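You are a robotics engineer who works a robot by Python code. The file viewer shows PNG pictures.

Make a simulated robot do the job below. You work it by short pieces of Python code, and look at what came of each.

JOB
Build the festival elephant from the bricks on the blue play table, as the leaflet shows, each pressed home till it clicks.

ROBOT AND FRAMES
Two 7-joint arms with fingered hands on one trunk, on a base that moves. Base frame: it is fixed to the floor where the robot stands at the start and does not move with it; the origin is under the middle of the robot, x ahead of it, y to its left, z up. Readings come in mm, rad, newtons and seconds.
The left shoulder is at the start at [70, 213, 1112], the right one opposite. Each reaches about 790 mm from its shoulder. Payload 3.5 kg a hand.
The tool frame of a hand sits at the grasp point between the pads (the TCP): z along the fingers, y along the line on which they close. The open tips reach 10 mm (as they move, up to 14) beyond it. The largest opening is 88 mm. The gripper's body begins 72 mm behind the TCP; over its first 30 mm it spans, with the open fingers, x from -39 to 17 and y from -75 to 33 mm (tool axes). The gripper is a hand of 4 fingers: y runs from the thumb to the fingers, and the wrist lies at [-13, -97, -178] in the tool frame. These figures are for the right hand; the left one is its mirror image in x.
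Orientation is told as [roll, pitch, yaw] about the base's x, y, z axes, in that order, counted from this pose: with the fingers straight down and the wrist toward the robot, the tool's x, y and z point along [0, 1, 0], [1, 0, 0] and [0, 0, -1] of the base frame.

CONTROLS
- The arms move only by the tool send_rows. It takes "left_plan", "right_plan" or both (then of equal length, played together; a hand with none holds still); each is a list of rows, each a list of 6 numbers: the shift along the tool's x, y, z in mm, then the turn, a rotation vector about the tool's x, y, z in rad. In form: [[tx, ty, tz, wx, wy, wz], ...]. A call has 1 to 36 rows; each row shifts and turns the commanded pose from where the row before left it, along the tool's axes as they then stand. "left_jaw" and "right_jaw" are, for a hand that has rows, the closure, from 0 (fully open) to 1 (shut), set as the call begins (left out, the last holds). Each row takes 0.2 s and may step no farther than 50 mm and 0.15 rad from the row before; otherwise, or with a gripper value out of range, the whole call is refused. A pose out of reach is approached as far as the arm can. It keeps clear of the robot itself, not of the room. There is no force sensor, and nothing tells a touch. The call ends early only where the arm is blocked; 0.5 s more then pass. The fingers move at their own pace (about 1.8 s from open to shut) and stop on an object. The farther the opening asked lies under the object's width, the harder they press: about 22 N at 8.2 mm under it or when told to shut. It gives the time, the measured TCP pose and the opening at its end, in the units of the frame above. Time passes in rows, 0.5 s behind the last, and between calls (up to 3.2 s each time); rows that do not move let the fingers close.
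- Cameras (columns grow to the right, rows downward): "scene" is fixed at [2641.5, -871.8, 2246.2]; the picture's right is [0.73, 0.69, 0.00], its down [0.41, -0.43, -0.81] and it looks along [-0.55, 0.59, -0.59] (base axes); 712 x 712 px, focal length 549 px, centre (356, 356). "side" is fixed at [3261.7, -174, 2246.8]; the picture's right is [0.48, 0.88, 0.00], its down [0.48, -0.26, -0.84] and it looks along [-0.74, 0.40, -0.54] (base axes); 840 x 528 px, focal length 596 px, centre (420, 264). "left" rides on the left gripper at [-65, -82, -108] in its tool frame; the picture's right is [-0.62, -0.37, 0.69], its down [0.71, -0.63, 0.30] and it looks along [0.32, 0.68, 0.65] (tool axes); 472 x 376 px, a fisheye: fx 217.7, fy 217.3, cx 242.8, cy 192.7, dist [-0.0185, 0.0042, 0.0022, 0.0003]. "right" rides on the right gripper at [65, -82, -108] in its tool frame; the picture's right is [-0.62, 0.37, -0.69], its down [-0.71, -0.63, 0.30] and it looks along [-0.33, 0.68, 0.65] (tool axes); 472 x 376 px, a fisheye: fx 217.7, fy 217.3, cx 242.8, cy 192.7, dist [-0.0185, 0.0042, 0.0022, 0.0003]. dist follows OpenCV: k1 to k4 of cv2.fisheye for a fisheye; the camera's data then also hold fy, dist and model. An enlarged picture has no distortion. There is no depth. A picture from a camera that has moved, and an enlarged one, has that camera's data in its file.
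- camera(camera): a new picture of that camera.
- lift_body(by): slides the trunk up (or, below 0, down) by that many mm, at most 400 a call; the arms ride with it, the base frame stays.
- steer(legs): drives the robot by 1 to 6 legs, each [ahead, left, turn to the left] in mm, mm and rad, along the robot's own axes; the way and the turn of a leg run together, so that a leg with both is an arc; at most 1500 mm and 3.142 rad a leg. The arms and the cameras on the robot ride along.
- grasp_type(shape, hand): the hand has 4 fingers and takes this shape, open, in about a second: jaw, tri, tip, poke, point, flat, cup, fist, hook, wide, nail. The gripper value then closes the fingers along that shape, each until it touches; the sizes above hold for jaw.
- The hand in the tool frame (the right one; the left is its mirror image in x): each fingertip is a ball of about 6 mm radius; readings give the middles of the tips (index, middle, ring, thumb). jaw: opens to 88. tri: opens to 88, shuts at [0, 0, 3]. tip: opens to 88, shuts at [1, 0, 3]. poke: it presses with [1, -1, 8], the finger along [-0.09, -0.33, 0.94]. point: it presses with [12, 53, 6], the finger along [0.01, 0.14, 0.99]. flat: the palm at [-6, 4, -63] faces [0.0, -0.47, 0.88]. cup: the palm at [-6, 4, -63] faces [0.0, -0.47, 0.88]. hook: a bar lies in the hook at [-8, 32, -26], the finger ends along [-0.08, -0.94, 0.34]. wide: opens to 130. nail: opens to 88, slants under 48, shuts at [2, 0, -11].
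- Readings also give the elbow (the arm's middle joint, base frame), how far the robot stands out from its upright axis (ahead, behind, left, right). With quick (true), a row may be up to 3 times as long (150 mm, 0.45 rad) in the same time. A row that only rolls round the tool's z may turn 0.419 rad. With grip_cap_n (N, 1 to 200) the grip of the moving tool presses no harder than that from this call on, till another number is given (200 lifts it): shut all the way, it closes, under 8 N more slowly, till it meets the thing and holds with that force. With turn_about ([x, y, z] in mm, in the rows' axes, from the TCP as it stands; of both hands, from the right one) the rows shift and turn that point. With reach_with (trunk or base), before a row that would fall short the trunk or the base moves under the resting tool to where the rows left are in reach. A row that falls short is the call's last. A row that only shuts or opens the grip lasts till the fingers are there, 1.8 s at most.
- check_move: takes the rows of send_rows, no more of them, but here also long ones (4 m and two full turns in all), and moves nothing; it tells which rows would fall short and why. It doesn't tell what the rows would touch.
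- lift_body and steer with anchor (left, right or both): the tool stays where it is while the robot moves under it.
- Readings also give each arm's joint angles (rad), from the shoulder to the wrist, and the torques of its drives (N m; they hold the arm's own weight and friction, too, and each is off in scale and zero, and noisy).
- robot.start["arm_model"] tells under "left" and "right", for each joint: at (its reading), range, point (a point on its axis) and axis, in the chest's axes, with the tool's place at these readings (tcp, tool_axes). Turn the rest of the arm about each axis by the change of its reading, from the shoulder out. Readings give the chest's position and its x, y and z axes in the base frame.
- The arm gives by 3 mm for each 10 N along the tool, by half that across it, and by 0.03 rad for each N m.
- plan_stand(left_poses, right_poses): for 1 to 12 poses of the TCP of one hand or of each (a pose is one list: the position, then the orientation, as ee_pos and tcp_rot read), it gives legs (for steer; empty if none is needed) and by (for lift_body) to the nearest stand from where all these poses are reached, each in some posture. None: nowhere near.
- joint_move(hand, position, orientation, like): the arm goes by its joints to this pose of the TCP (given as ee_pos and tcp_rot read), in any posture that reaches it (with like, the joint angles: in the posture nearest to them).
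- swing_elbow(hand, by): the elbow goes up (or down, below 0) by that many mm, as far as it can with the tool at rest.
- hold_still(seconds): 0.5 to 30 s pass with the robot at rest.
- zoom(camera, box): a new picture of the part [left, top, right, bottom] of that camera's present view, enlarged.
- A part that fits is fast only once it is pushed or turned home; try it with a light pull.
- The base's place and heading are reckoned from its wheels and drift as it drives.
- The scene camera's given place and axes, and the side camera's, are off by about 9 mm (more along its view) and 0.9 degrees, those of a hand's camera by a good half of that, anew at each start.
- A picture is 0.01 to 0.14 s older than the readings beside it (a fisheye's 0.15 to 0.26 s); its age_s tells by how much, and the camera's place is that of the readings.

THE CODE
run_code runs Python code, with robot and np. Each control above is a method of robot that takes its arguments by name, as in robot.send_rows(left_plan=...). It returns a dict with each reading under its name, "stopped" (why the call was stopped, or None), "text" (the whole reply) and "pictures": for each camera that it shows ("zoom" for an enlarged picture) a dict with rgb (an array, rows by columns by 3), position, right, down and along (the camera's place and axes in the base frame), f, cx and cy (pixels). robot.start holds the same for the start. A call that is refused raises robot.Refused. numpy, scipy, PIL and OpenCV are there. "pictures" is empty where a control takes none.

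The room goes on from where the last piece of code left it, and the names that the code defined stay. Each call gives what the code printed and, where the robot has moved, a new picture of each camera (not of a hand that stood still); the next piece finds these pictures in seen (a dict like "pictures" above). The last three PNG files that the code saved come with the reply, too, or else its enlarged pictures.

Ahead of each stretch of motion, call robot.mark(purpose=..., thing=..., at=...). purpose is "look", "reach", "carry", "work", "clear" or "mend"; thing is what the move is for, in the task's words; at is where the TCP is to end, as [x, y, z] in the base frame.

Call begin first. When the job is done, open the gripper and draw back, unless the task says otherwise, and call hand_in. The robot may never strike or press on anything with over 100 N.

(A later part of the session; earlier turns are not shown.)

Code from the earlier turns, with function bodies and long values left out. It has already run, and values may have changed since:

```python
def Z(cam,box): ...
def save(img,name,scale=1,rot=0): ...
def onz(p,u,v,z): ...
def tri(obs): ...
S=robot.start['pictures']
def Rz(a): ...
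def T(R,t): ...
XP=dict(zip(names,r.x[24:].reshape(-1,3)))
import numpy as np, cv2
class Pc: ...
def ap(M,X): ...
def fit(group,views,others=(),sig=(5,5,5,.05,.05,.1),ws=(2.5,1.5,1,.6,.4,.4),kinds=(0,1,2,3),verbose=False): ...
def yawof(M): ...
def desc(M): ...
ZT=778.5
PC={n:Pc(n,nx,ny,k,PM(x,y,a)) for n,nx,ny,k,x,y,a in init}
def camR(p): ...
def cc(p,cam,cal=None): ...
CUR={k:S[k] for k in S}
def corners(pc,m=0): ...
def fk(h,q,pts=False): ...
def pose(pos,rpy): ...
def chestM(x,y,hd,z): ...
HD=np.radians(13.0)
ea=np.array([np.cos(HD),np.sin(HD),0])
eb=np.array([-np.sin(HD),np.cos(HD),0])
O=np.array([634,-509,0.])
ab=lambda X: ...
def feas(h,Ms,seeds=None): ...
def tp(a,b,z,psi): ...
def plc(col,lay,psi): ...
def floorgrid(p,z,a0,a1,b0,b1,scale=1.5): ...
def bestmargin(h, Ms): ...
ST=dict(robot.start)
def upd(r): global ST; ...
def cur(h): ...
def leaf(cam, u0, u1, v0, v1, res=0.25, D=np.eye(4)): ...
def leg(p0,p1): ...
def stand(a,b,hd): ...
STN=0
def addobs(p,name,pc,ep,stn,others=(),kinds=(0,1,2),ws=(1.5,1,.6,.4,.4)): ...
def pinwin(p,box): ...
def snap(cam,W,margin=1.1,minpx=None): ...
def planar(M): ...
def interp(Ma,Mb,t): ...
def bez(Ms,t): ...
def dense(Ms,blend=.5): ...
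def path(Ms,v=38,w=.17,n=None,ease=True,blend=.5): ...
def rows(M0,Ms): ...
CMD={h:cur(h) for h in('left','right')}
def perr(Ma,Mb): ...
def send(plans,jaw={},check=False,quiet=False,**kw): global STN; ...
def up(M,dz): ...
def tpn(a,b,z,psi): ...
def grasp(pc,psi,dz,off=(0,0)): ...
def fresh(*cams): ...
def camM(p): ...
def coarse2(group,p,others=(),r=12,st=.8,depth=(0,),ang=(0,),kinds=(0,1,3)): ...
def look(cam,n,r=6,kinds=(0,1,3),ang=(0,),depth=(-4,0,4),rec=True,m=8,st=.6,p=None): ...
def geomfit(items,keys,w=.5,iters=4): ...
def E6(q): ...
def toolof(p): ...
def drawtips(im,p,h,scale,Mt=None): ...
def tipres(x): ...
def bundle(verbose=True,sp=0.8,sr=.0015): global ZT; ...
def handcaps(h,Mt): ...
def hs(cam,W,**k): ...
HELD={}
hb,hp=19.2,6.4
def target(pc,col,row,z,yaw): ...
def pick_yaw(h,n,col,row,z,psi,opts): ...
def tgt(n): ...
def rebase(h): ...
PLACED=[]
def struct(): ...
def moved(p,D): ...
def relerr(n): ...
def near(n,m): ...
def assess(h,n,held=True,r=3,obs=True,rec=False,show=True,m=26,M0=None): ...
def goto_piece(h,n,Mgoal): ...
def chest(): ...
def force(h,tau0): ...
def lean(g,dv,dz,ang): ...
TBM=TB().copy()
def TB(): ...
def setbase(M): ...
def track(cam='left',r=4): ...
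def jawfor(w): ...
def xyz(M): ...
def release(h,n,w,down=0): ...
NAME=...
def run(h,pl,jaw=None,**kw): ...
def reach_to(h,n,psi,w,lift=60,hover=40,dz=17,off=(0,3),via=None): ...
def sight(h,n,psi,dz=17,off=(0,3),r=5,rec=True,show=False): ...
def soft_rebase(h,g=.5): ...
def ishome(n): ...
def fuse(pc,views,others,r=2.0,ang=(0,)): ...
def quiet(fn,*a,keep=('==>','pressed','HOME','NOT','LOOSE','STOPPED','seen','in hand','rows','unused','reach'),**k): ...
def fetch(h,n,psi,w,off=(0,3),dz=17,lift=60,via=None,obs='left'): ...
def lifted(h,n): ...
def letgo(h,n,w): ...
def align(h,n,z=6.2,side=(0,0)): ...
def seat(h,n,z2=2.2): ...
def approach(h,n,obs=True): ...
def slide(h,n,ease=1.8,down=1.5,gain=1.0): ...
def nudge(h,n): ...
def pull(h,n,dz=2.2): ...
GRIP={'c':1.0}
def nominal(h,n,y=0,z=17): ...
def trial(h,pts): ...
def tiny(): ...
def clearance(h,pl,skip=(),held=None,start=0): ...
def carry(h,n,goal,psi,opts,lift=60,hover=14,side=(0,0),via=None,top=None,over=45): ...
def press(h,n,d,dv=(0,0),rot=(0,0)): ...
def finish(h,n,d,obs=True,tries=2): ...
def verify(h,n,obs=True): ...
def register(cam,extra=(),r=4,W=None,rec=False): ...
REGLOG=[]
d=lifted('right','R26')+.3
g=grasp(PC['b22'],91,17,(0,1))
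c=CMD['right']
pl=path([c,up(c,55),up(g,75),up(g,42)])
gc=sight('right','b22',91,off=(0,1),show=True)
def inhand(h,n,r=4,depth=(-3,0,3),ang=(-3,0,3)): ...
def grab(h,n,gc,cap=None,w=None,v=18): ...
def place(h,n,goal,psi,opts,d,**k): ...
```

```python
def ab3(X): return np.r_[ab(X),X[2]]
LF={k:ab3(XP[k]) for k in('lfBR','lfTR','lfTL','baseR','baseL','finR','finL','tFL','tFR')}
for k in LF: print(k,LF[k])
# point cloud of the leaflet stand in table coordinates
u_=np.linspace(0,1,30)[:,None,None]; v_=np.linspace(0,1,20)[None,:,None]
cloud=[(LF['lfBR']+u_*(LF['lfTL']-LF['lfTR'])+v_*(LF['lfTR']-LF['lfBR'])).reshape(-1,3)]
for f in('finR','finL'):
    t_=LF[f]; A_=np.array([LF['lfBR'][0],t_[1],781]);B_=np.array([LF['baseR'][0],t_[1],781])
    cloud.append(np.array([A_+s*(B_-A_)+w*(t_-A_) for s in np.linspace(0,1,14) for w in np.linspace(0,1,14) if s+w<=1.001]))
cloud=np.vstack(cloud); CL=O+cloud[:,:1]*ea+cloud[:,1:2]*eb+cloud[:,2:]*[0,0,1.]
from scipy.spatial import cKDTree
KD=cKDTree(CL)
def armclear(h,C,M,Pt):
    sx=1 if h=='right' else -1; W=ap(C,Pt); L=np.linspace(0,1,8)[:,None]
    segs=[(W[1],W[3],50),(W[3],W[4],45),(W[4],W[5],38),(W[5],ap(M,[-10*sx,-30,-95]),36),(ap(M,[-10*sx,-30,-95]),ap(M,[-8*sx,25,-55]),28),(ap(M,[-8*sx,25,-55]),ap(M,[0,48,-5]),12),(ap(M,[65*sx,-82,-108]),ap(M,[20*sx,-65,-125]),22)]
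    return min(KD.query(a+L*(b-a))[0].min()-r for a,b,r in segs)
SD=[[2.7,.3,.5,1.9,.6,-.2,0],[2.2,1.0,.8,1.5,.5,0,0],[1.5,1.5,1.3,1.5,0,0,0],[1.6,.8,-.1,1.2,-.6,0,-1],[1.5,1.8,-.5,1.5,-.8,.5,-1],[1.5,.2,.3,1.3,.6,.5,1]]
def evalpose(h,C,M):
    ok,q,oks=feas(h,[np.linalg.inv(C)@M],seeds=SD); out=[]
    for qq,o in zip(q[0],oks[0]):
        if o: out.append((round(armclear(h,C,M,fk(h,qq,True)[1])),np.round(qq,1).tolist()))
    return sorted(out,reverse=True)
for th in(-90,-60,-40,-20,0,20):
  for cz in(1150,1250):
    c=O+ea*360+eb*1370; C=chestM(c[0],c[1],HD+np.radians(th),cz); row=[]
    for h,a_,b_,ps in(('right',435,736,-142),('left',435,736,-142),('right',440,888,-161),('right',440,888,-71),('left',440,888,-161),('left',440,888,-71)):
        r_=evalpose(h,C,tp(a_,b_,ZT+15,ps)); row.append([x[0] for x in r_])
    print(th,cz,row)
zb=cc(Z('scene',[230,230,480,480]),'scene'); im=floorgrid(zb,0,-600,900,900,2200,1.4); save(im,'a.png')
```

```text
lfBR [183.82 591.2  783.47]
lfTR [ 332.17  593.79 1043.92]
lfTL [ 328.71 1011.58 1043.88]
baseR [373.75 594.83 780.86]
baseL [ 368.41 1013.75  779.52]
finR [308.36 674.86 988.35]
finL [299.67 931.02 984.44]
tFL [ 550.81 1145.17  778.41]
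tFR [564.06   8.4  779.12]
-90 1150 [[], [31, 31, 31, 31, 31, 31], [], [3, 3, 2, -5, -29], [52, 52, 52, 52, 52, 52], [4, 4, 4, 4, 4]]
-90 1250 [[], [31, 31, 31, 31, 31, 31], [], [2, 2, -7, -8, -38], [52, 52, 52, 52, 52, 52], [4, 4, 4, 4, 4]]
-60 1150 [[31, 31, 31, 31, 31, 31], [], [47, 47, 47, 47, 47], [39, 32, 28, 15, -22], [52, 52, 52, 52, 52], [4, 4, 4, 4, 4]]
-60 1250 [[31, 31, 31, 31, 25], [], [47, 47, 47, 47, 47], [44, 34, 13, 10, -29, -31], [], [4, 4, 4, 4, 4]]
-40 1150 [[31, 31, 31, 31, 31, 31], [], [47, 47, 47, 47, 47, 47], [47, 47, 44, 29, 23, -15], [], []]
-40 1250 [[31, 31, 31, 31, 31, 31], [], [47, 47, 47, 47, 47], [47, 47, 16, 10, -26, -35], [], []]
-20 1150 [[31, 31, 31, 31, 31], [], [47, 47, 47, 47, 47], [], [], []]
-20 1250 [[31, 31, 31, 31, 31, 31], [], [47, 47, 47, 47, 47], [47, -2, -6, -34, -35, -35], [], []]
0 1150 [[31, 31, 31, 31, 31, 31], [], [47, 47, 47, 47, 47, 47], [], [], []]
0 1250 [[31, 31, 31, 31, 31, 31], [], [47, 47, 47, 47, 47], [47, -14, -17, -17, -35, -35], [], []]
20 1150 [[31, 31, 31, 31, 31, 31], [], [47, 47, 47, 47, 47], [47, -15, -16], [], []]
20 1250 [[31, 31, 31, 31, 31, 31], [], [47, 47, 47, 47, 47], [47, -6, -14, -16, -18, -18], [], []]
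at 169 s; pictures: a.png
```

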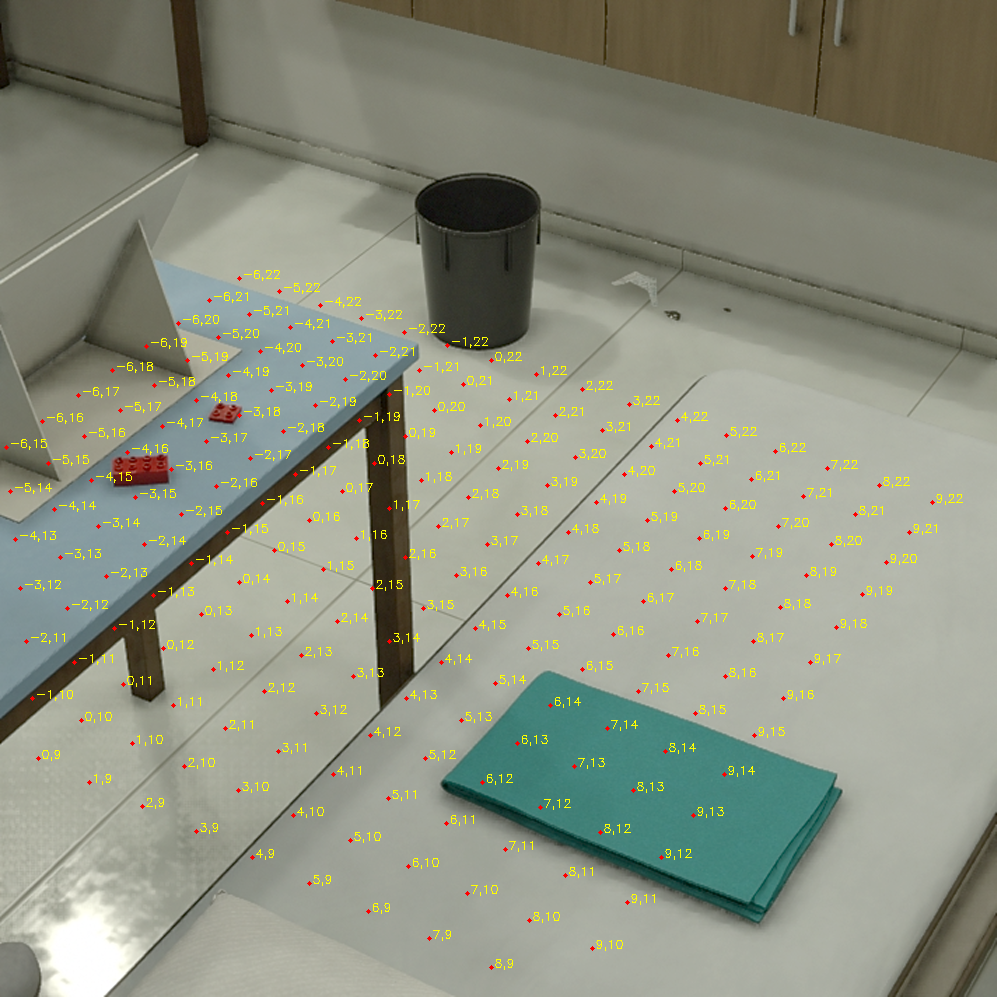

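```python
Sc=cc(S['scene'],'scene');Sd=cc(S['side'],'side')
for nm,u1,u2 in[('headboard near top',(172,482),(112,355)),('mattress end near',(408,323),(468,256)),('pillow corner',(285,454),(256,360)),('teal',(365,399),(371,323)),('teal2',(342,426),(329,344))]:
    X,e=tri([(Sc,*u1),(Sd,*u2)]); print(nm,ab3(X),np.round(e,1))
for nm,uv in[('white leg',(161,341)),('beige leg',(146,343)),('white leg2',(280,266)),('beige leg r',(48,405)),('blue near right',(128,530)),('blue near left',(267,404))]: print(nm,ab(onz(Sc,*uv,0)))
for nm,u1,u2 in[('white corner',(278,182),(388,93)),('beige corner',(32,283),(76,173))]:
    X,e=tri([(Sc,*u1),(Sd,*u2)]); print(nm,ab3(X),np.round(e,1))
out=[]
for a_c,b_c in((290,1370),(320,1390),(350,1405)):
 for th in(-75,-65,-55):
  for cz in(1100,1170,1240):
    c=O+ea*a_c+eb*b_c; C=chestM(c[0],c[1],HD+np.radians(th),cz); Ci=np.linalg.inv(C)
    mr=bestmargin('right',[Ci@tp(435,736,ZT+z,-142) for z in(15,70)]); ml=bestmargin('left',[Ci@tp(440,888,ZT+z,-161) for z in(0,70)])
    mr2=[len(evalpose('right',C,tp(435,736,ZT+15,-142)))]
    if mr2[0] or ml.min()>0: print(a_c,b_c,th,cz,mr,mr2,ml)
tiny()
```

```text
headboard near top [577.37  -1.08 681.71] [0.6 0.6]
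mattress end near [ 553.6  2000.53  269.27] [1.3 1.3]
pillow corner [676.89 516.16 414.07] [4.4 4.4]
teal [ 753.18 1101.27  352.04] [0.1 0.1]
teal2 [780.88 833.44 387.41] [0. 0.]
white leg [-1051.36  1249.54]
beige leg [-1125.12  1175.92]
white leg2 [-1042.14  2637.47]
beige leg r [-1118.3    391.79]
blue near right [54.22 24.39]
blue near left [  46.85 1101.34]
white corner [-961.68 2619.11  779.65] [2.4 2.4]
beige corner [-469.89  273.19 1041.09] [45.4 45.4]
290 1370 -75 1100 [0. 0.] [0] [0.22 0.22]
290 1370 -75 1170 [0. 0.] [0] [0.22 0.22]
290 1370 -75 1240 [0. 0.] [0] [0.22 0.22]
290 1370 -65 1100 [0. 0.] [1] [0.22 0.22]
290 1370 -65 1170 [0. 0.] [1] [0.22 0.22]
290 1370 -65 1240 [0. 0.] [0] [0.22 0.22]
290 1370 -55 1100 [0.22 0.22] [6] [0.22 0.22]
290 1370 -55 1170 [0.03 0.22] [6] [0.12 0.22]
290 1370 -55 1240 [0. 0.] [5] [0.   0.12]
320 1390 -75 1100 [0. 0.] [0] [0.22 0.22]
320 1390 -75 1170 [0. 0.] [0] [0.22 0.22]
320 1390 -75 1240 [0. 0.] [0] [0.22 0.22]
320 1390 -65 1100 [0. 0.] [1] [0.22 0.22]
320 1390 -65 1170 [0. 0.] [0] [0.22 0.22]
320 1390 -65 1240 [0. 0.] [0] [0.12 0.22]
320 1390 -55 1100 [0.22 0.22] [6] [0.03 0.12]
320 1390 -55 1170 [0.03 0.22] [6] [0.   0.03]
320 1390 -55 1240 [0.   0.03] [5] [0. 0.]
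350 1405 -75 1100 [0. 0.] [0] [0.22 0.22]
350 1405 -75 1170 [0. 0.] [0] [0.22 0.22]
350 1405 -75 1240 [0. 0.] [0] [0.22 0.22]
350 1405 -65 1100 [0.   0.03] [0] [0.22 0.22]
350 1405 -65 1170 [0. 0.] [0] [0.12 0.22]
350 1405 -55 1100 [0.22 0.22] [6] [0. 0.]
350 1405 -55 1170 [0.12 0.22] [6] [0. 0.]
350 1405 -55 1240 [0.   0.12] [6] [0. 0.]
at 169 s; pictures: none, as the robot has not moved
```

```python
letgo('right','b22',46)
fresh('left'); soft_rebase('left',.8)
gL=grasp(PC['s24'],69,14,(0,1)); cL=CMD['left']; cR=CMD['right']; oR=tpn(70,225,905,65)
pR=path([cR,up(cR,60),oR]); pL=path([cL,up(gL,75),up(gL,42)]); n=max(len(pR),len(pL)); 
print(send({'left':pL,'right':pR},check=True)); print(clearance('right',pR)[:5],clearance('left',pL)[-4:])
e=pose(target(None,1.5,2.5,hp+3*hb+14,0)[:3,3],[0,0,np.radians(yawof(PC['base'].M)+90)])
print(trial('left',[[cL,up(gL,75),gL],[gL,up(gL,110),up(e,55),e]]))
```

```text
lifted [ 0.92 -0.91]
every row is in reach
left fingertips at the last pose, as now bent (base frame): [[522.0, 349.0, 834.0], [509.0, 353.0, 833.0], [495.0, 355.0, 836.0], [501.0, 252.0, 835.0]]
right fingertips at the last pose, as now bent (base frame): [[650.0, -252.0, 904.0], [665.0, -255.0, 904.0], [670.0, -293.0, 954.0], [644.0, -311.0, 905.0]]
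[(5, 'b22'), (5, 'b22'), (20, 'b22'), (33, 'b22'), (51, 'b22')] [(44, 's24'), (40, 's24'), (36, 's24'), (28, 's24')]
every row is in reach
at 171 s; pictures: scene, right, side, 761_zoom.png, 762_zoom.png
```

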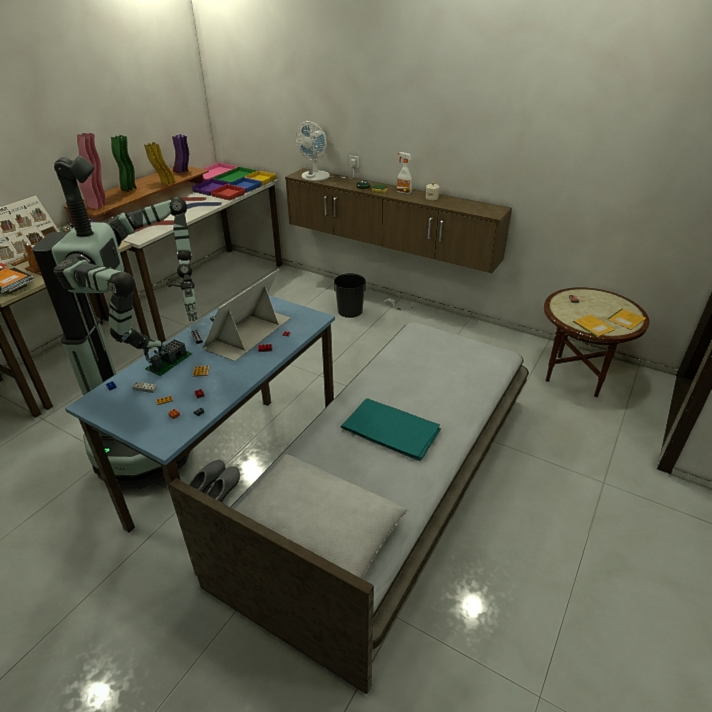

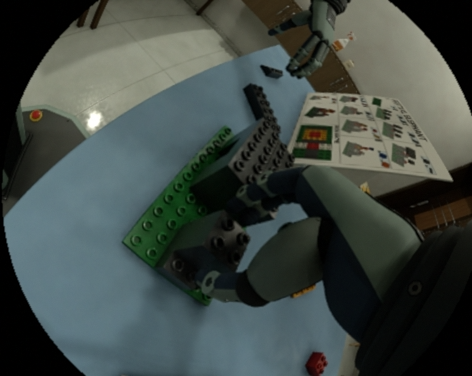

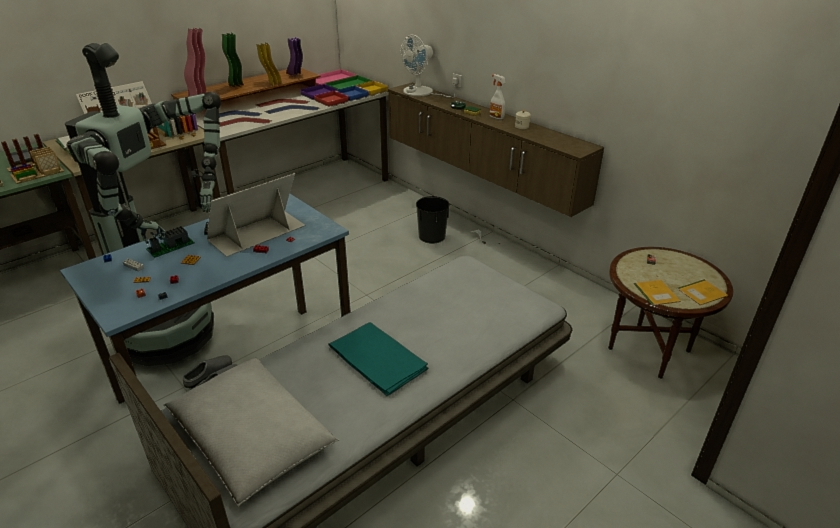

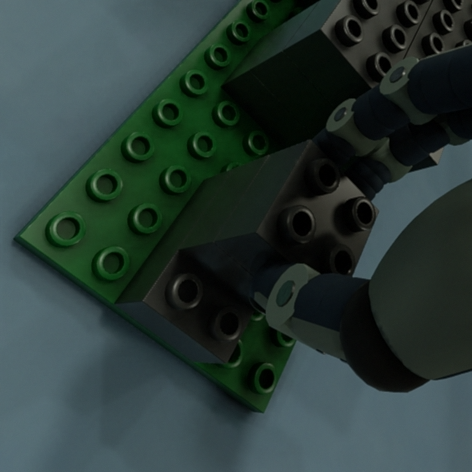

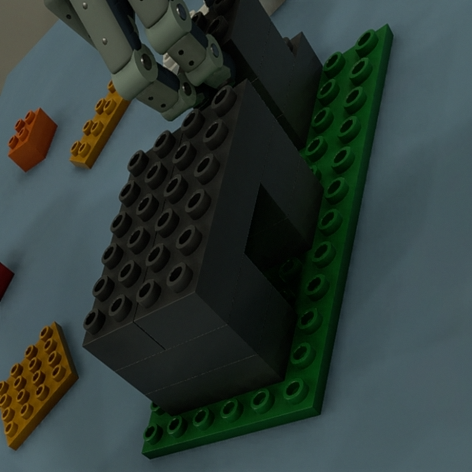

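```python
robot.mark(purpose='reach',thing=NAME['s24'],at=xyz(gL))
upd(robot.grasp_type(shape='tri',hand='left'))
pR=path([cR,up(cR,70),oR],n=len(pL)); send({'left':pL,'right':pR})
track('right',r=5)
gc=sight('left','s24',69,dz=14,off=(0,1),show=True); print(perr(gc,CMD['left'])); assert np.abs(perr(gc,CMD['left'])[:2]).max()<9
GRIP.update(c=jawfor(55),tight=1.0)
p=grab('left','s24',gc,w=82); print(ST['left_fingertips'])
quiet(carry,'left','s24',(1.5,2.5,hp+3*hb),0,(180,),lift=115,over=50); v=assess('left','s24',r=4)
```

```text
left 16 rows; err [  2.75 -30.04  23.55   0.09  -0.59 -22.1 ] w 86.0 q [1.76 0.41 0.63 2.02 0.85 0.81 0.23] chest z 1249.6
right 16 rows; err [ 6.56 46.63 -1.87  0.21  0.2   7.43] w 46.0 q [ 1.76  0.58 -0.82  2.52 -1.45  0.19 -2.22] chest z 1249.6
 reg right [-0.79 -0.96 -0.96 -0.12  0.04  0.06] inl 0.89 n 1173
seen s24 [508.64 299.27 779.5   -0.42  -0.23 170.33] inl 0.76 n 188
[-13.71  24.71 -67.9   -0.04   0.43  22.1 ]
Traceback (most recent call last):
  File "code75", line 6, in <module>
    gc=sight('left','s24',69,dz=14,off=(0,1),show=True); print(perr(gc,CMD['left'])); assert np.abs(perr(gc,CMD['left'])[:2]).max()<9
                                                                                             ^^^^^^^^^^^^^^^^^^^^^^^^^^^^^^^^^^^^^^^^
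AssertionError
at 175 s; pictures: scene, right, left, side, s.png
```

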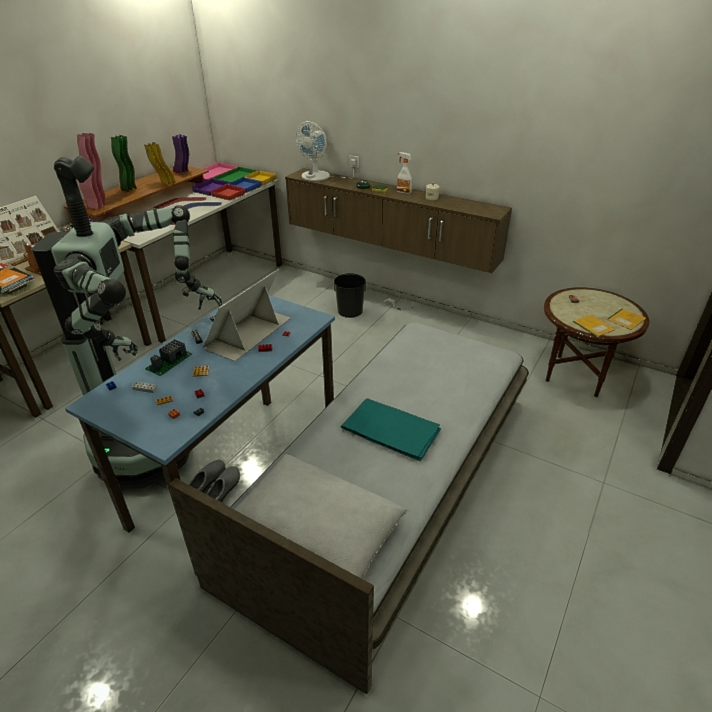

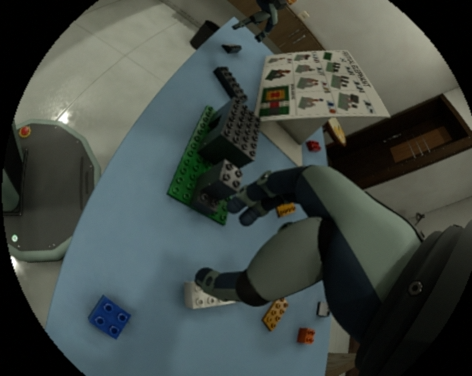

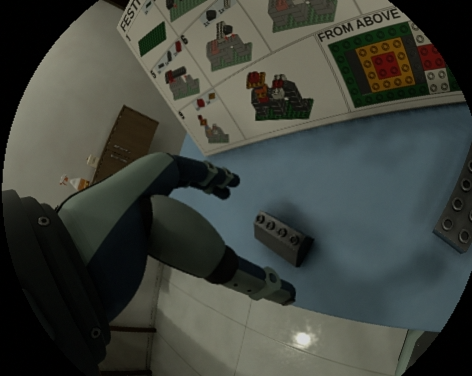

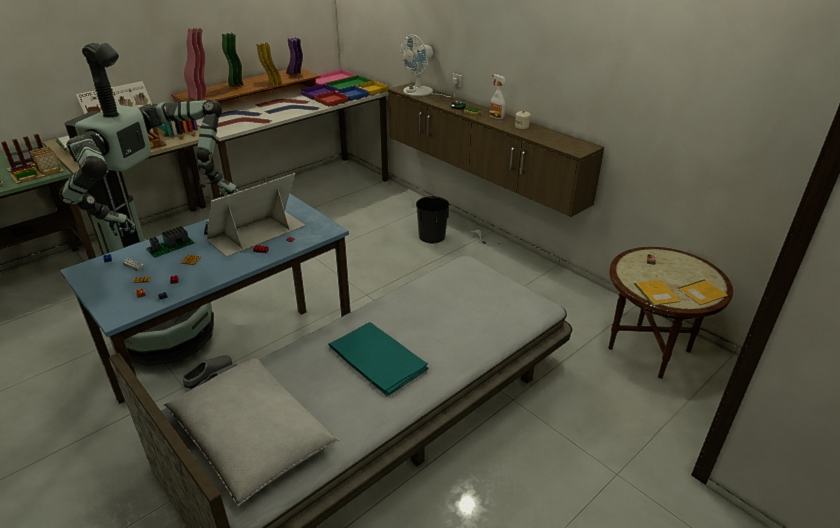

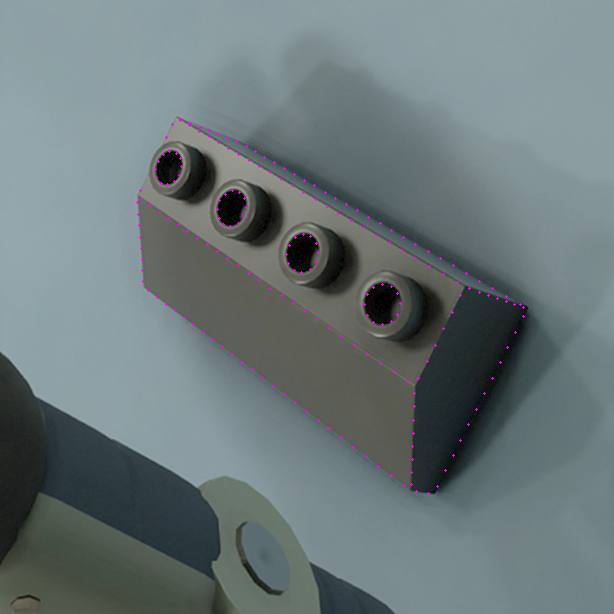

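```python
print(ST['text'][:600]); print([l for l in ST['text'].splitlines() if 'row' in l or 'short' in l])
fresh('left','right'); rebase('left'); rebase('right')
gc=sight('left','s24',69,dz=14,off=(0,1),rec=False); c=CMD['left']
pl=path([c,up(gc,45),up(gc,28)],v=25); print(send({'left':pl},check=True),clearance('left',pl)); tiny()
```

```text
t: 175.1
left_ee_pos: [512.1, 272.3, 859.9]
left_tcp_rot: [-0.009, -0.005, 1.018]
left_width: 86.0
left_shape: tri
left_fingertips: [[-6.7, 50.0, 2.1], [7.2, 49.7, 2.8], [20.7, -6.0, -45.5], [0.3, -49.7, 0.6]]
left_joint angles: [1.761, 0.415, 0.632, 2.025, 0.846, 0.813, 0.234]
left_joint torques: [9.96, -1.38, 6.08, 0.16, 0.23, 0.44, 0.01]
left_elbow: [354.5, 291.7, 1276.4]
right_ee_pos: [657.0, -233.6, 905.0]
right_tcp_rot: [0.004, -0.003, 1.473]
right_width: 46.0
right_shape: tri
right_fingertips: [[6.9, 29.4, 3.8], [-8.5, 28.9, 3.0], [-20.0, -6.2, -46.5], [-0.1, -29.8, 2.8]]
right_joint an
['right hand out of reach, approached as far as the arm can: row 12 (row 12: joint 4, 5 at its end (1 is at the shoulder); short by 8.0 mm and 0.017 rad)']
seen s24 [508.62 299.12 779.63  -0.42  -0.23 170.34] inl 0.77 n 187
every row is in reach
left fingertips at the last pose, as now bent (base frame): [[523.0, 347.0, 819.0], [509.0, 351.0, 818.0], [486.0, 298.0, 867.0], [499.0, 251.0, 820.0]] [(45, 's24'), (40, 's24'), (34, 's24'), (27, 's24'), (20, 's24'), (17, 's24')]
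at 175 s; pictures: scene, side
```

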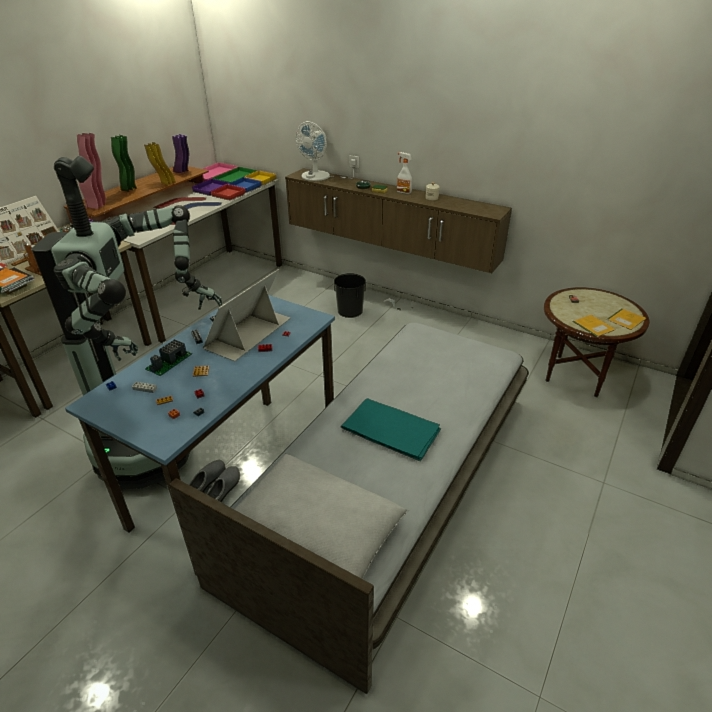

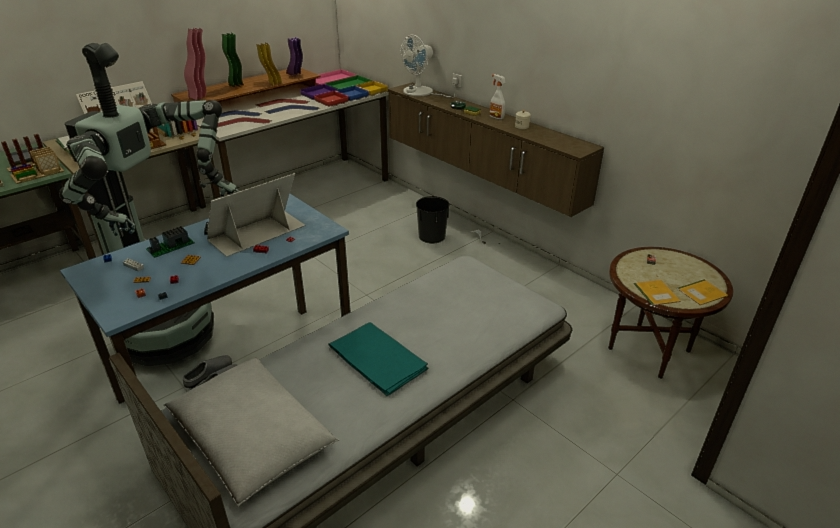

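```python
robot.mark(purpose='reach',thing=NAME['s24'],at=xyz(gc))
run('left',pl,jaw=jawfor(82))
gc=sight('left','s24',69,dz=14,off=(0,1)); print(perr(gc,CMD['left'])); assert np.abs(perr(gc,CMD['left'])[:2]).max()<9
GRIP.update(c=jawfor(55),tight=1.0)
p=grab('left','s24',gc); print(ST['left_fingertips'])
quiet(carry,'left','s24',(1.5,2.5,hp+3*hb),0,(180,),lift=115,over=50); v=assess('left','s24',r=4)
```

```text
left 6 rows; err [-1.2   0.47  2.04 -0.35  0.35 -0.18] w 80.4 q [1.6  0.33 0.72 1.76 1.1  0.67 0.62] chest z 1247.3
seen s24 [508.68 300.39 780.95  -0.62  -0.1  170.32] inl 0.74 n 187
[ -0.6    1.37 -28.35   0.37  -0.42   0.29]
left 1 rows; err [ 0.2   1.    2.08 -0.05  0.25 -0.01] w 62.4 q [1.52 0.3  0.69 1.68 1.04 0.7  0.6 ] chest z 1247.3
in hand s24 [ -0.69   0.67 -13.07  -0.83  -2.54  -0.14] inl 0.77 n 164
[[-7.0, 37.4, 4.3], [7.5, 36.9, 4.1], [21.4, -5.8, -48.4], [0.5, -34.5, 3.7]]
rows clearance [(9, 'F26')]
left 13 rows; err [-1.45 -0.25 -1.17 -0.01  0.13  0.03] w 59.3 q [ 1.67 -0.14  0.92  1.89  0.76  0.72 -0.16] chest z 1250.0
 reg left [ 1.9   0.08 -0.71 -0.32 -0.2  -0.09] inl 0.91 n 595
 reg right [-0.47 -1.63 -0.89 -0.04  0.    0.14] inl 0.92 n 1107
    left [-0.34 -1.08 13.78 -0.17  0.29  0.14] 0.80/133 | right [-0.62 -1.2  13.93 -0.58 -0.06  0.26] 0.93/97
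 ==> s24 [-0.15 -1.46 14.13 -0.52  0.15  0.31] sd [0.24 0.3  0.3  0.25 0.22 0.25]
 slip in hand [ 0.18 -1.84 -0.21  0.2   0.35  0.36] w 59.3
at 183 s; pictures: scene, left, side, s.png, a.png
```

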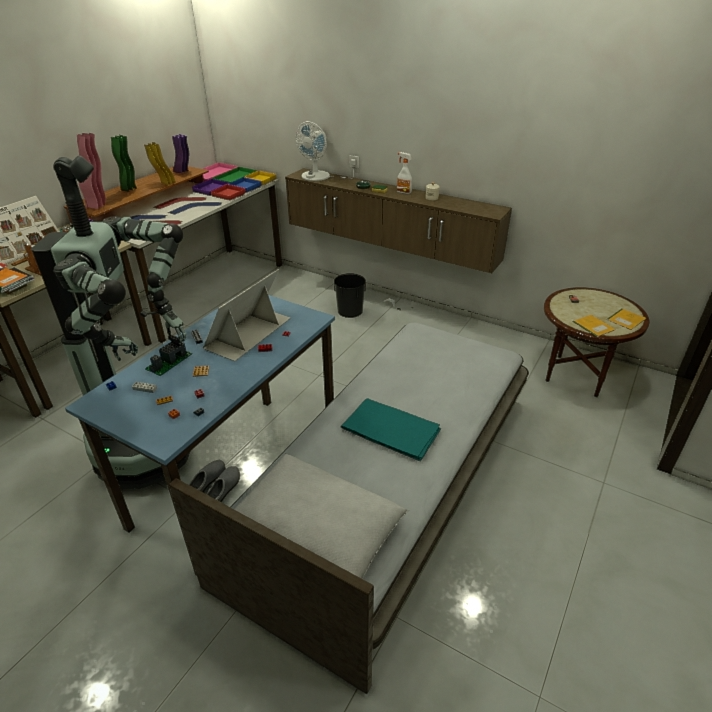

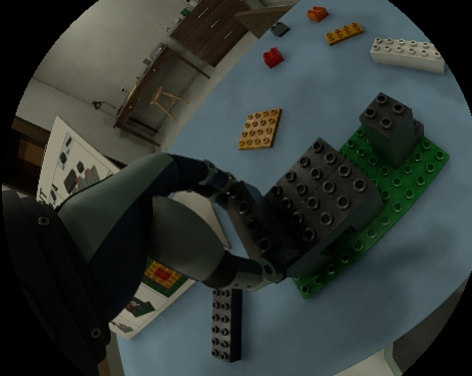

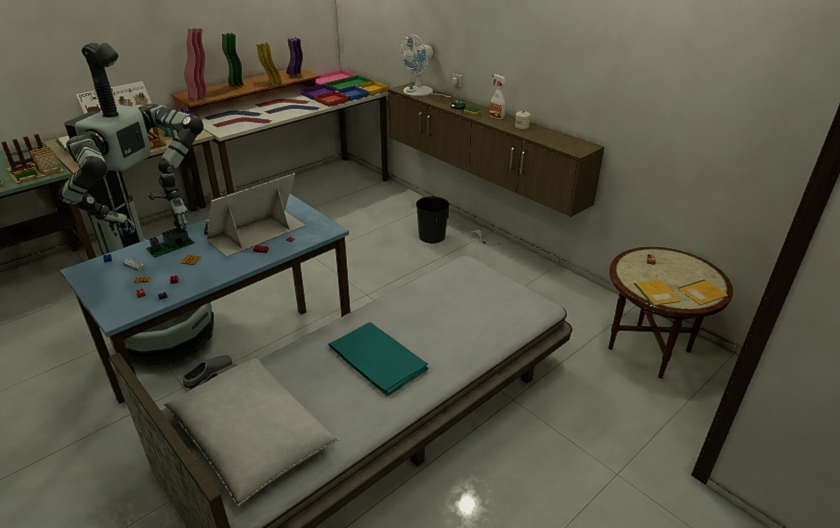

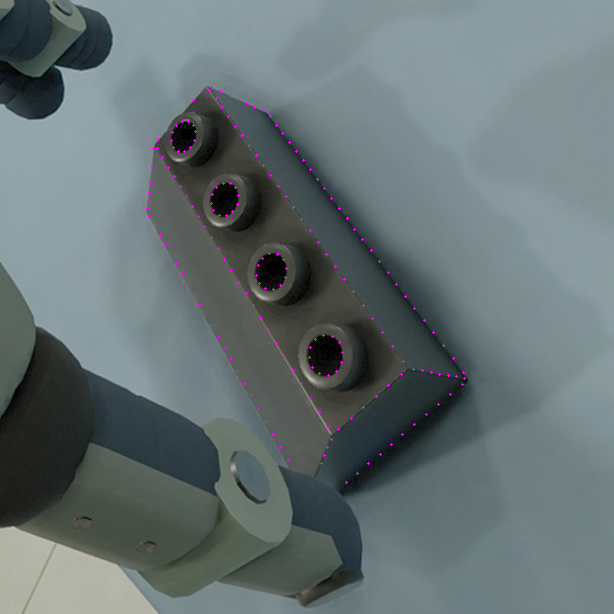

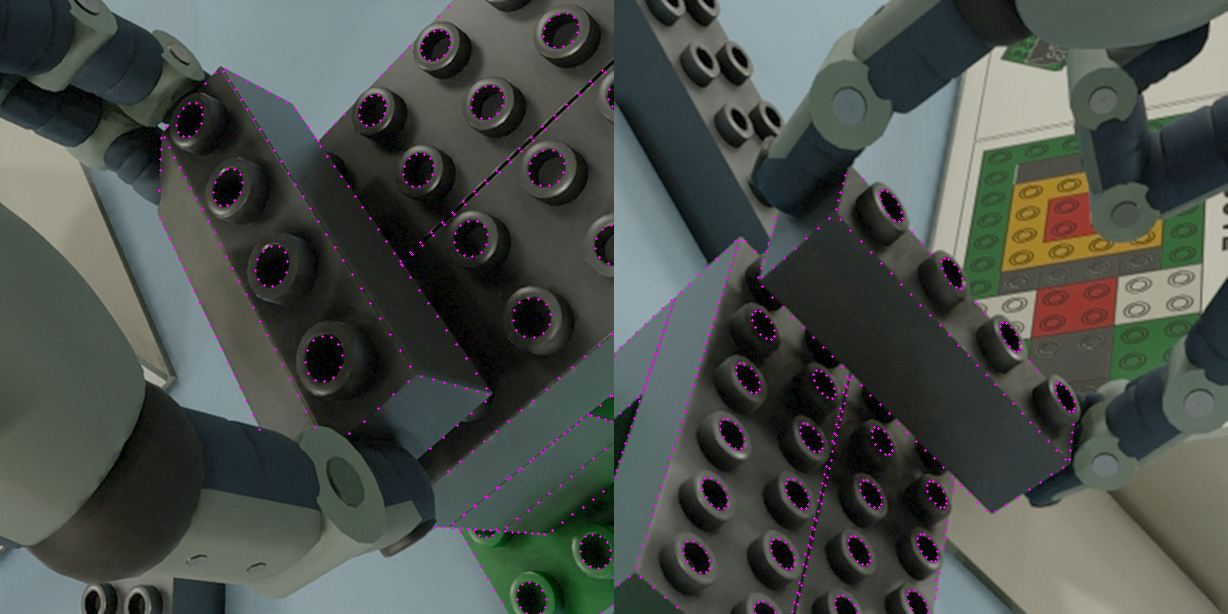

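```python
quiet(approach,'left','s24'); seat('left','s24'); ok=quiet(finish,'left','s24',16,tries=2)
```

```text
==> s24 [-1.08  1.03  7.35  0.41 -0.41 -0.35]
 slip in hand [ 0.07 -0.23 -0.14 -0.19 -0.02 -0.15] w 59.3
 ==> s24 [ 0.8  -1.09  4.37 -0.14  0.5   0.65]
 slip in hand [-0.25  0.68  0.6   0.26 -0.47  0.55] w 59.3
 ==> s24 [-0.4   0.06  3.66 -0.37 -0.3  -0.26]
 slip in hand [ 0.44  0.02 -0.02 -0.13  0.54 -0.57] w 59.0
pressed: give [ 0.69 -0.84  6.04] F [  2.91   0.36 -17.57]
 ==> s24 [-0.37  0.19 -0.    0.16  0.62 -0.35]
 slip in hand [ 0.11  0.74  5.78 -0.12 -0.95 -0.18] w 54.2
 ==> s24 [-0.3   0.06  0.1  -0.01  0.49 -0.2 ]
 slip in hand [-0.19 -0.5   0.7   0.4   0.21  0.1 ] w 54.2
HOME
at 188 s; pictures: scene, left, side, a.png
```

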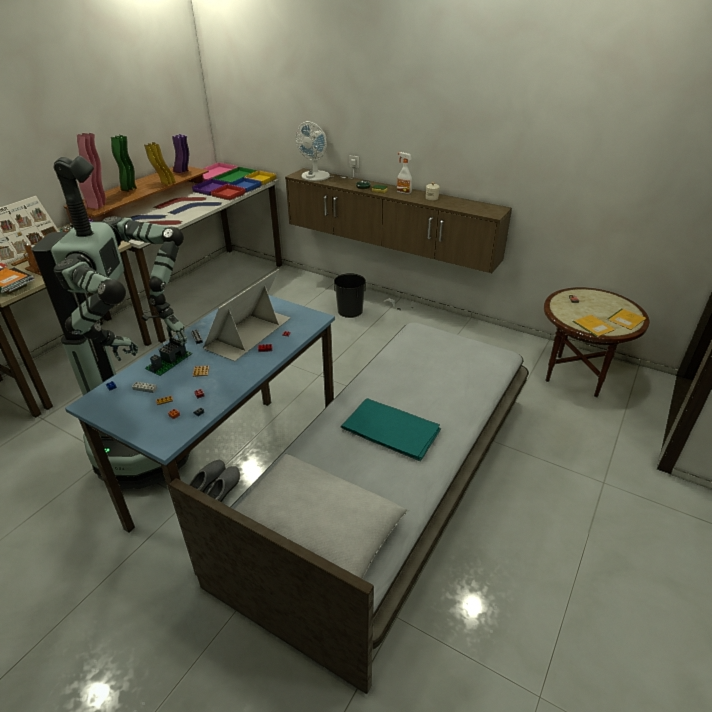

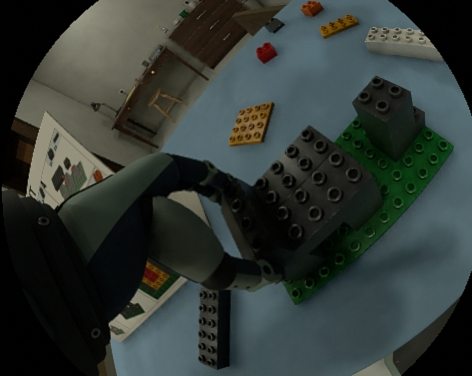

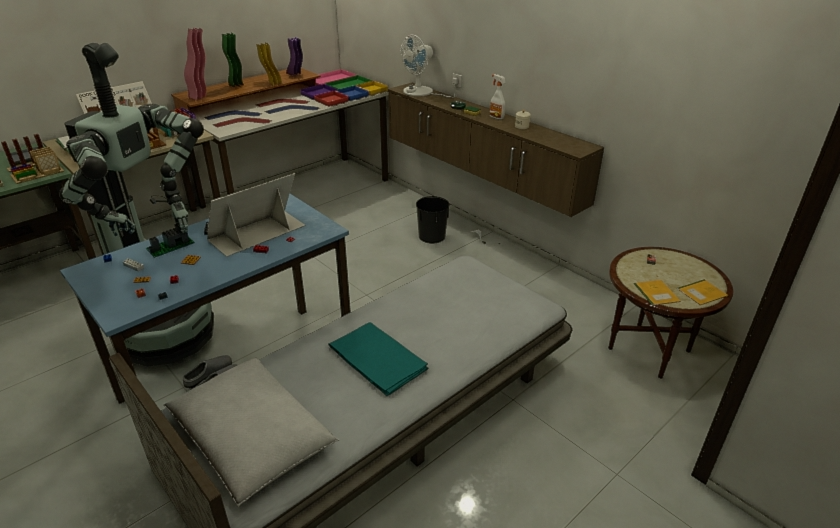

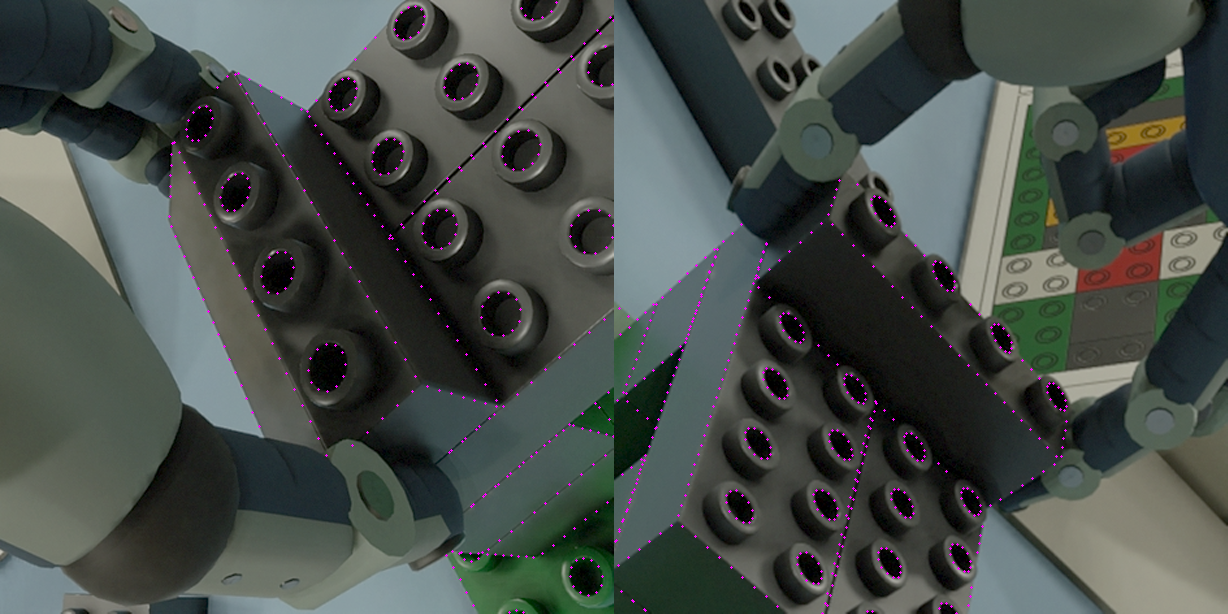

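```python
quiet(letgo,'left','s24',78)
def robM(): x,y,hd=ST['robot x, y, heading']; return T(Rz(hd),[x,y,0])
def rel(x,y,z,psi): return robM()@pose([x,y,z],[0,0,np.radians(psi)])
cL=CMD['left'];cR=CMD['right']; tL=rel(400,130,960,-70); tR=rel(420,-330,1115,-25)
pL=path([cL,up(cL,75),tL]); 
for via in([],[rel(340,-300,950,25)],[rel(400,-280,950,20)]):
    pR=path([cR]+via+[tR],n=len(pL)); pL2=path([cL,up(cL,75),tL],n=len(pR))
    print(send({'left':pL2,'right':pR},check=True).split('\nleft fing')[0])
def sweep(poses,hands):
    out=[]
    for p0,p1 in zip(poses[:-1],poses[1:]):
        L_=np.array(leg(p0,p1)); best=(999,)
        for t in np.linspace(0,1,25):
            th=L_[2]*t; V=np.eye(2) if abs(th)<1e-6 else np.array([[np.sin(th),-(1-np.cos(th))],[1-np.cos(th),np.sin(th)]])/th
            xy=np.array(p0[:2])+Rz(p0[2])[:2,:2]@V@(L_[:2]*t); Rm=T(Rz(p0[2]+th),[*xy,0]); c=ab(np.r_[xy,0])
            legd=min(np.hypot(*np.maximum(np.abs(c-q)-25,0)) for q in[(47,1103),(515,1103),(50,30)])-270; sl=np.hypot(*np.maximum(np.abs(c-[230,440])-[125,150],0))-270
            hd=min(KD.query(ap(Rm@M,[[0,50,0],[0,-50,0],[0,45,-50],[65*sx,-82,-108],[0,-97,-178]]))[0].min() for M,sx in hands)
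            best=(min(best[0],legd,sl,560-c[0]-270),min(best[1] if len(best)>1 else 999,hd))
        out.append(np.round(best))
    return out
Ri=np.linalg.inv(robM()); hands=[(Ri@tL,-1),(Ri@tR,1)]
print(sweep([stand(-248,400,28),stand(-330,1000,28),stand(-230,1440,0),stand(230,1400,-75),stand(230,1400,-15)],hands))
tiny()
```

```text
right hand would fall short: row 1, 2, 3, 4, 5, 6, 7, 8, 9, 10, 11 (row 1: joint 4, 5 at its end (1 is at the shoulder); short by 9.0 mm and 0.035 rad; another posture of the arm reaches the last pose; with reach_with the robot looks for a place from which the rows are in reach)
right hand would fall short: row 5, 6, 7, 8, 9, 10 (row 5: joint 4, 5 at its end (1 is at the shoulder); short by 31.0 mm and 0.14 rad; another posture of the arm reaches the last pose; with reach_with the robot looks for a place from which the rows are in reach)
every row is in reach
[array([83., 83.]), array([ 72., 110.]), array([ 45., 100.]), array([45., 71.])]
at 190 s; pictures: scene, left, side
```

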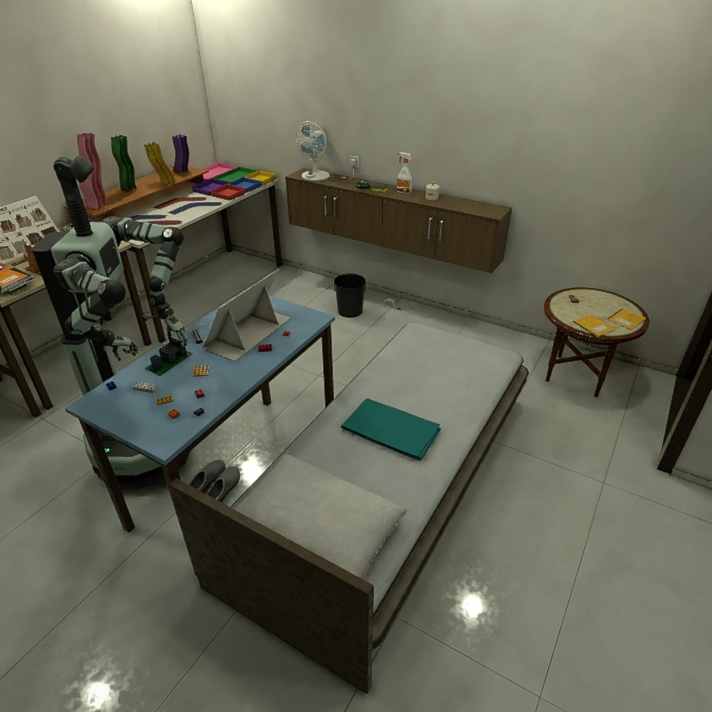

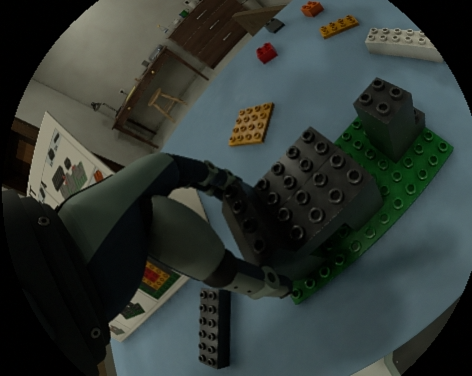

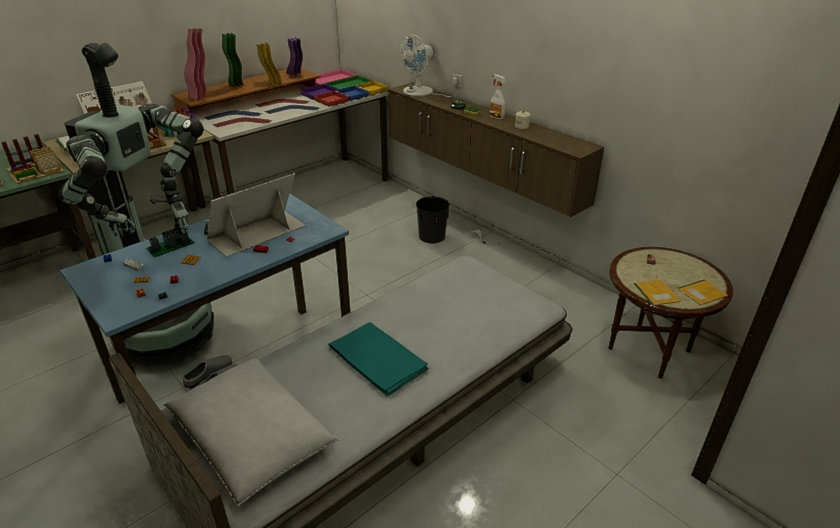

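```python
def standM(a,b,hd): s=stand(a,b,hd); return T(Rz(s[2]),[s[0],s[1],0])
def asif(sm,M): return robM()@np.linalg.inv(sm)@M
via=rel(400,-280,950,20)
for th in(-25,-15,-5):
    sm=standM(230,1400,th); g=asif(sm,tp(435,736,ZT+16,-142)); hi=asif(sm,tp(450,760,1100,-135))
    print(th,trial('right',[[cR,via,tR],[tR,hi,up(g,40)],[up(g,40),g]])[:200])
sm=standM(230,1400,-75); g=asif(sm,tp(440,888,ZT-4,-161)); print(trial('left',[[cL,up(cL,75),tL],[tL,up(g,60),g]])[:200])
pL=path([cL,up(cL,75),tL]); pR=path([cR,via,tR],n=len(pL)); pL=path([cL,up(cL,75),tL],n=len(pR))
t=send({'left':pL,'right':pR},check=True); assert 'every row' in t
robot.mark(purpose='reach',thing='red 2x4 brick and red 2x2 plate behind the leaflet',at=[892,306,796])
send({'left':pL,'right':pR}); tiny()
```

```text
-25 every row is in reach
-15 every row is in reach
-5 every row is in reach
every row is in reach
left 12 rows; err [-2.8  -0.6  -2.8  -0.28  0.09 -0.02] w 76.5 q [ 2.1   0.79  0.54  2.19  0.21 -0.   -1.61] chest z 1249.4
right 12 rows; err [-1.41 -0.21  1.3  -0.1  -0.45  0.02] w 46.0 q [ 2.74 -0.31 -0.66  2.4  -0.45  0.13  0.15] chest z 1249.4
at 193 s; pictures: scene, right, left, side
```

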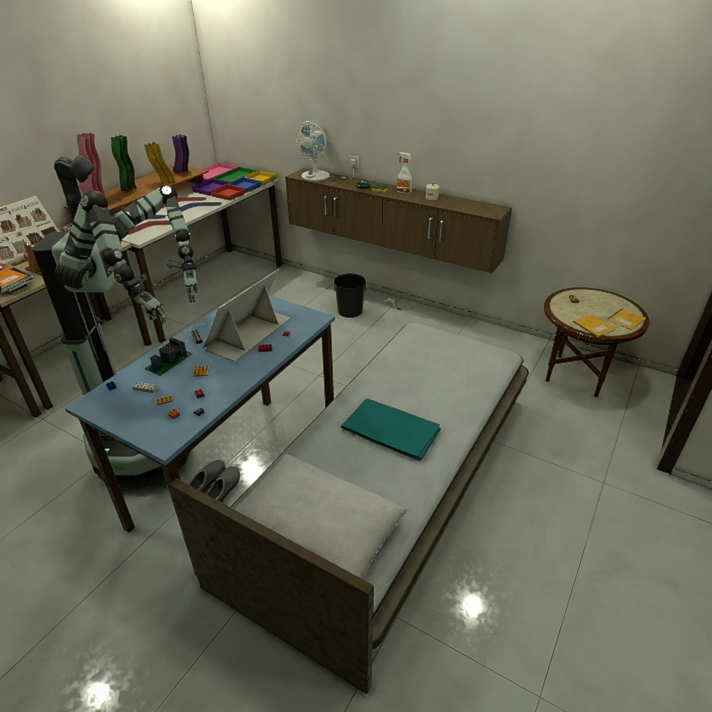

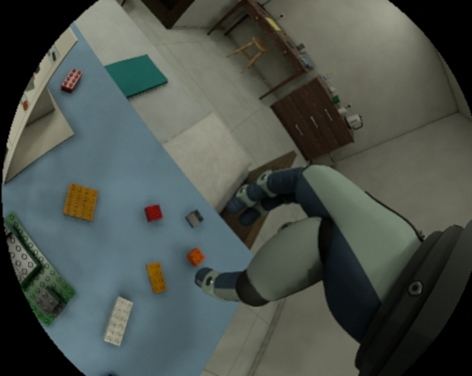

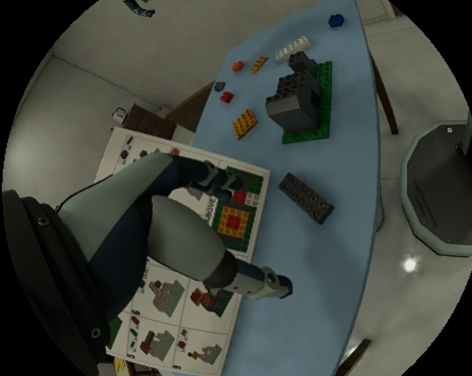

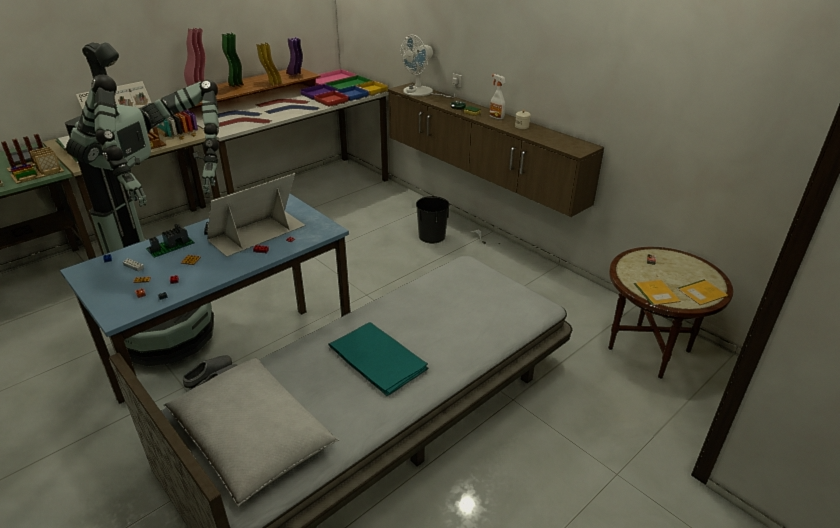

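```python
def standn(a,b,hd):
    M=TBM@standM(a,b,hd); return [M[0,3],M[1,3],np.arctan2(M[1,0],M[0,0])]
def where():
    M=np.linalg.inv(TBM)@robM(); return np.r_[ab(M[:3,3]),yawof(M)-13]
def drive(stands):
    ps=[list(ST['robot x, y, heading'])]+[standn(*s) for s in stands]
    r0=robM(); r=upd(robot.steer(legs=[leg(a,b) for a,b in zip(ps[:-1],ps[1:])])); fresh('left','right')
    for h in CMD: rebase(h)
    print('now',where(),[l for l in r['text'].splitlines() if ':' not in l[:28] or 'stop' in l or 'bump' in l])
print(where()); track('left')
drive([(-330,1000,28),(-240,1450,0)])
EPOCH=2
tiny()
```

```text
[-249.69  400.02   29.74]
 reg left [ 0.71 -2.64 -0.17 -0.08  0.16 -0.32] inl 0.94 n 1086
now [-239.75 1448.65    0.29] ['trunk travel left (down, up): [-814.0, 26.0]']
at 201 s; pictures: scene, right, left, side
```

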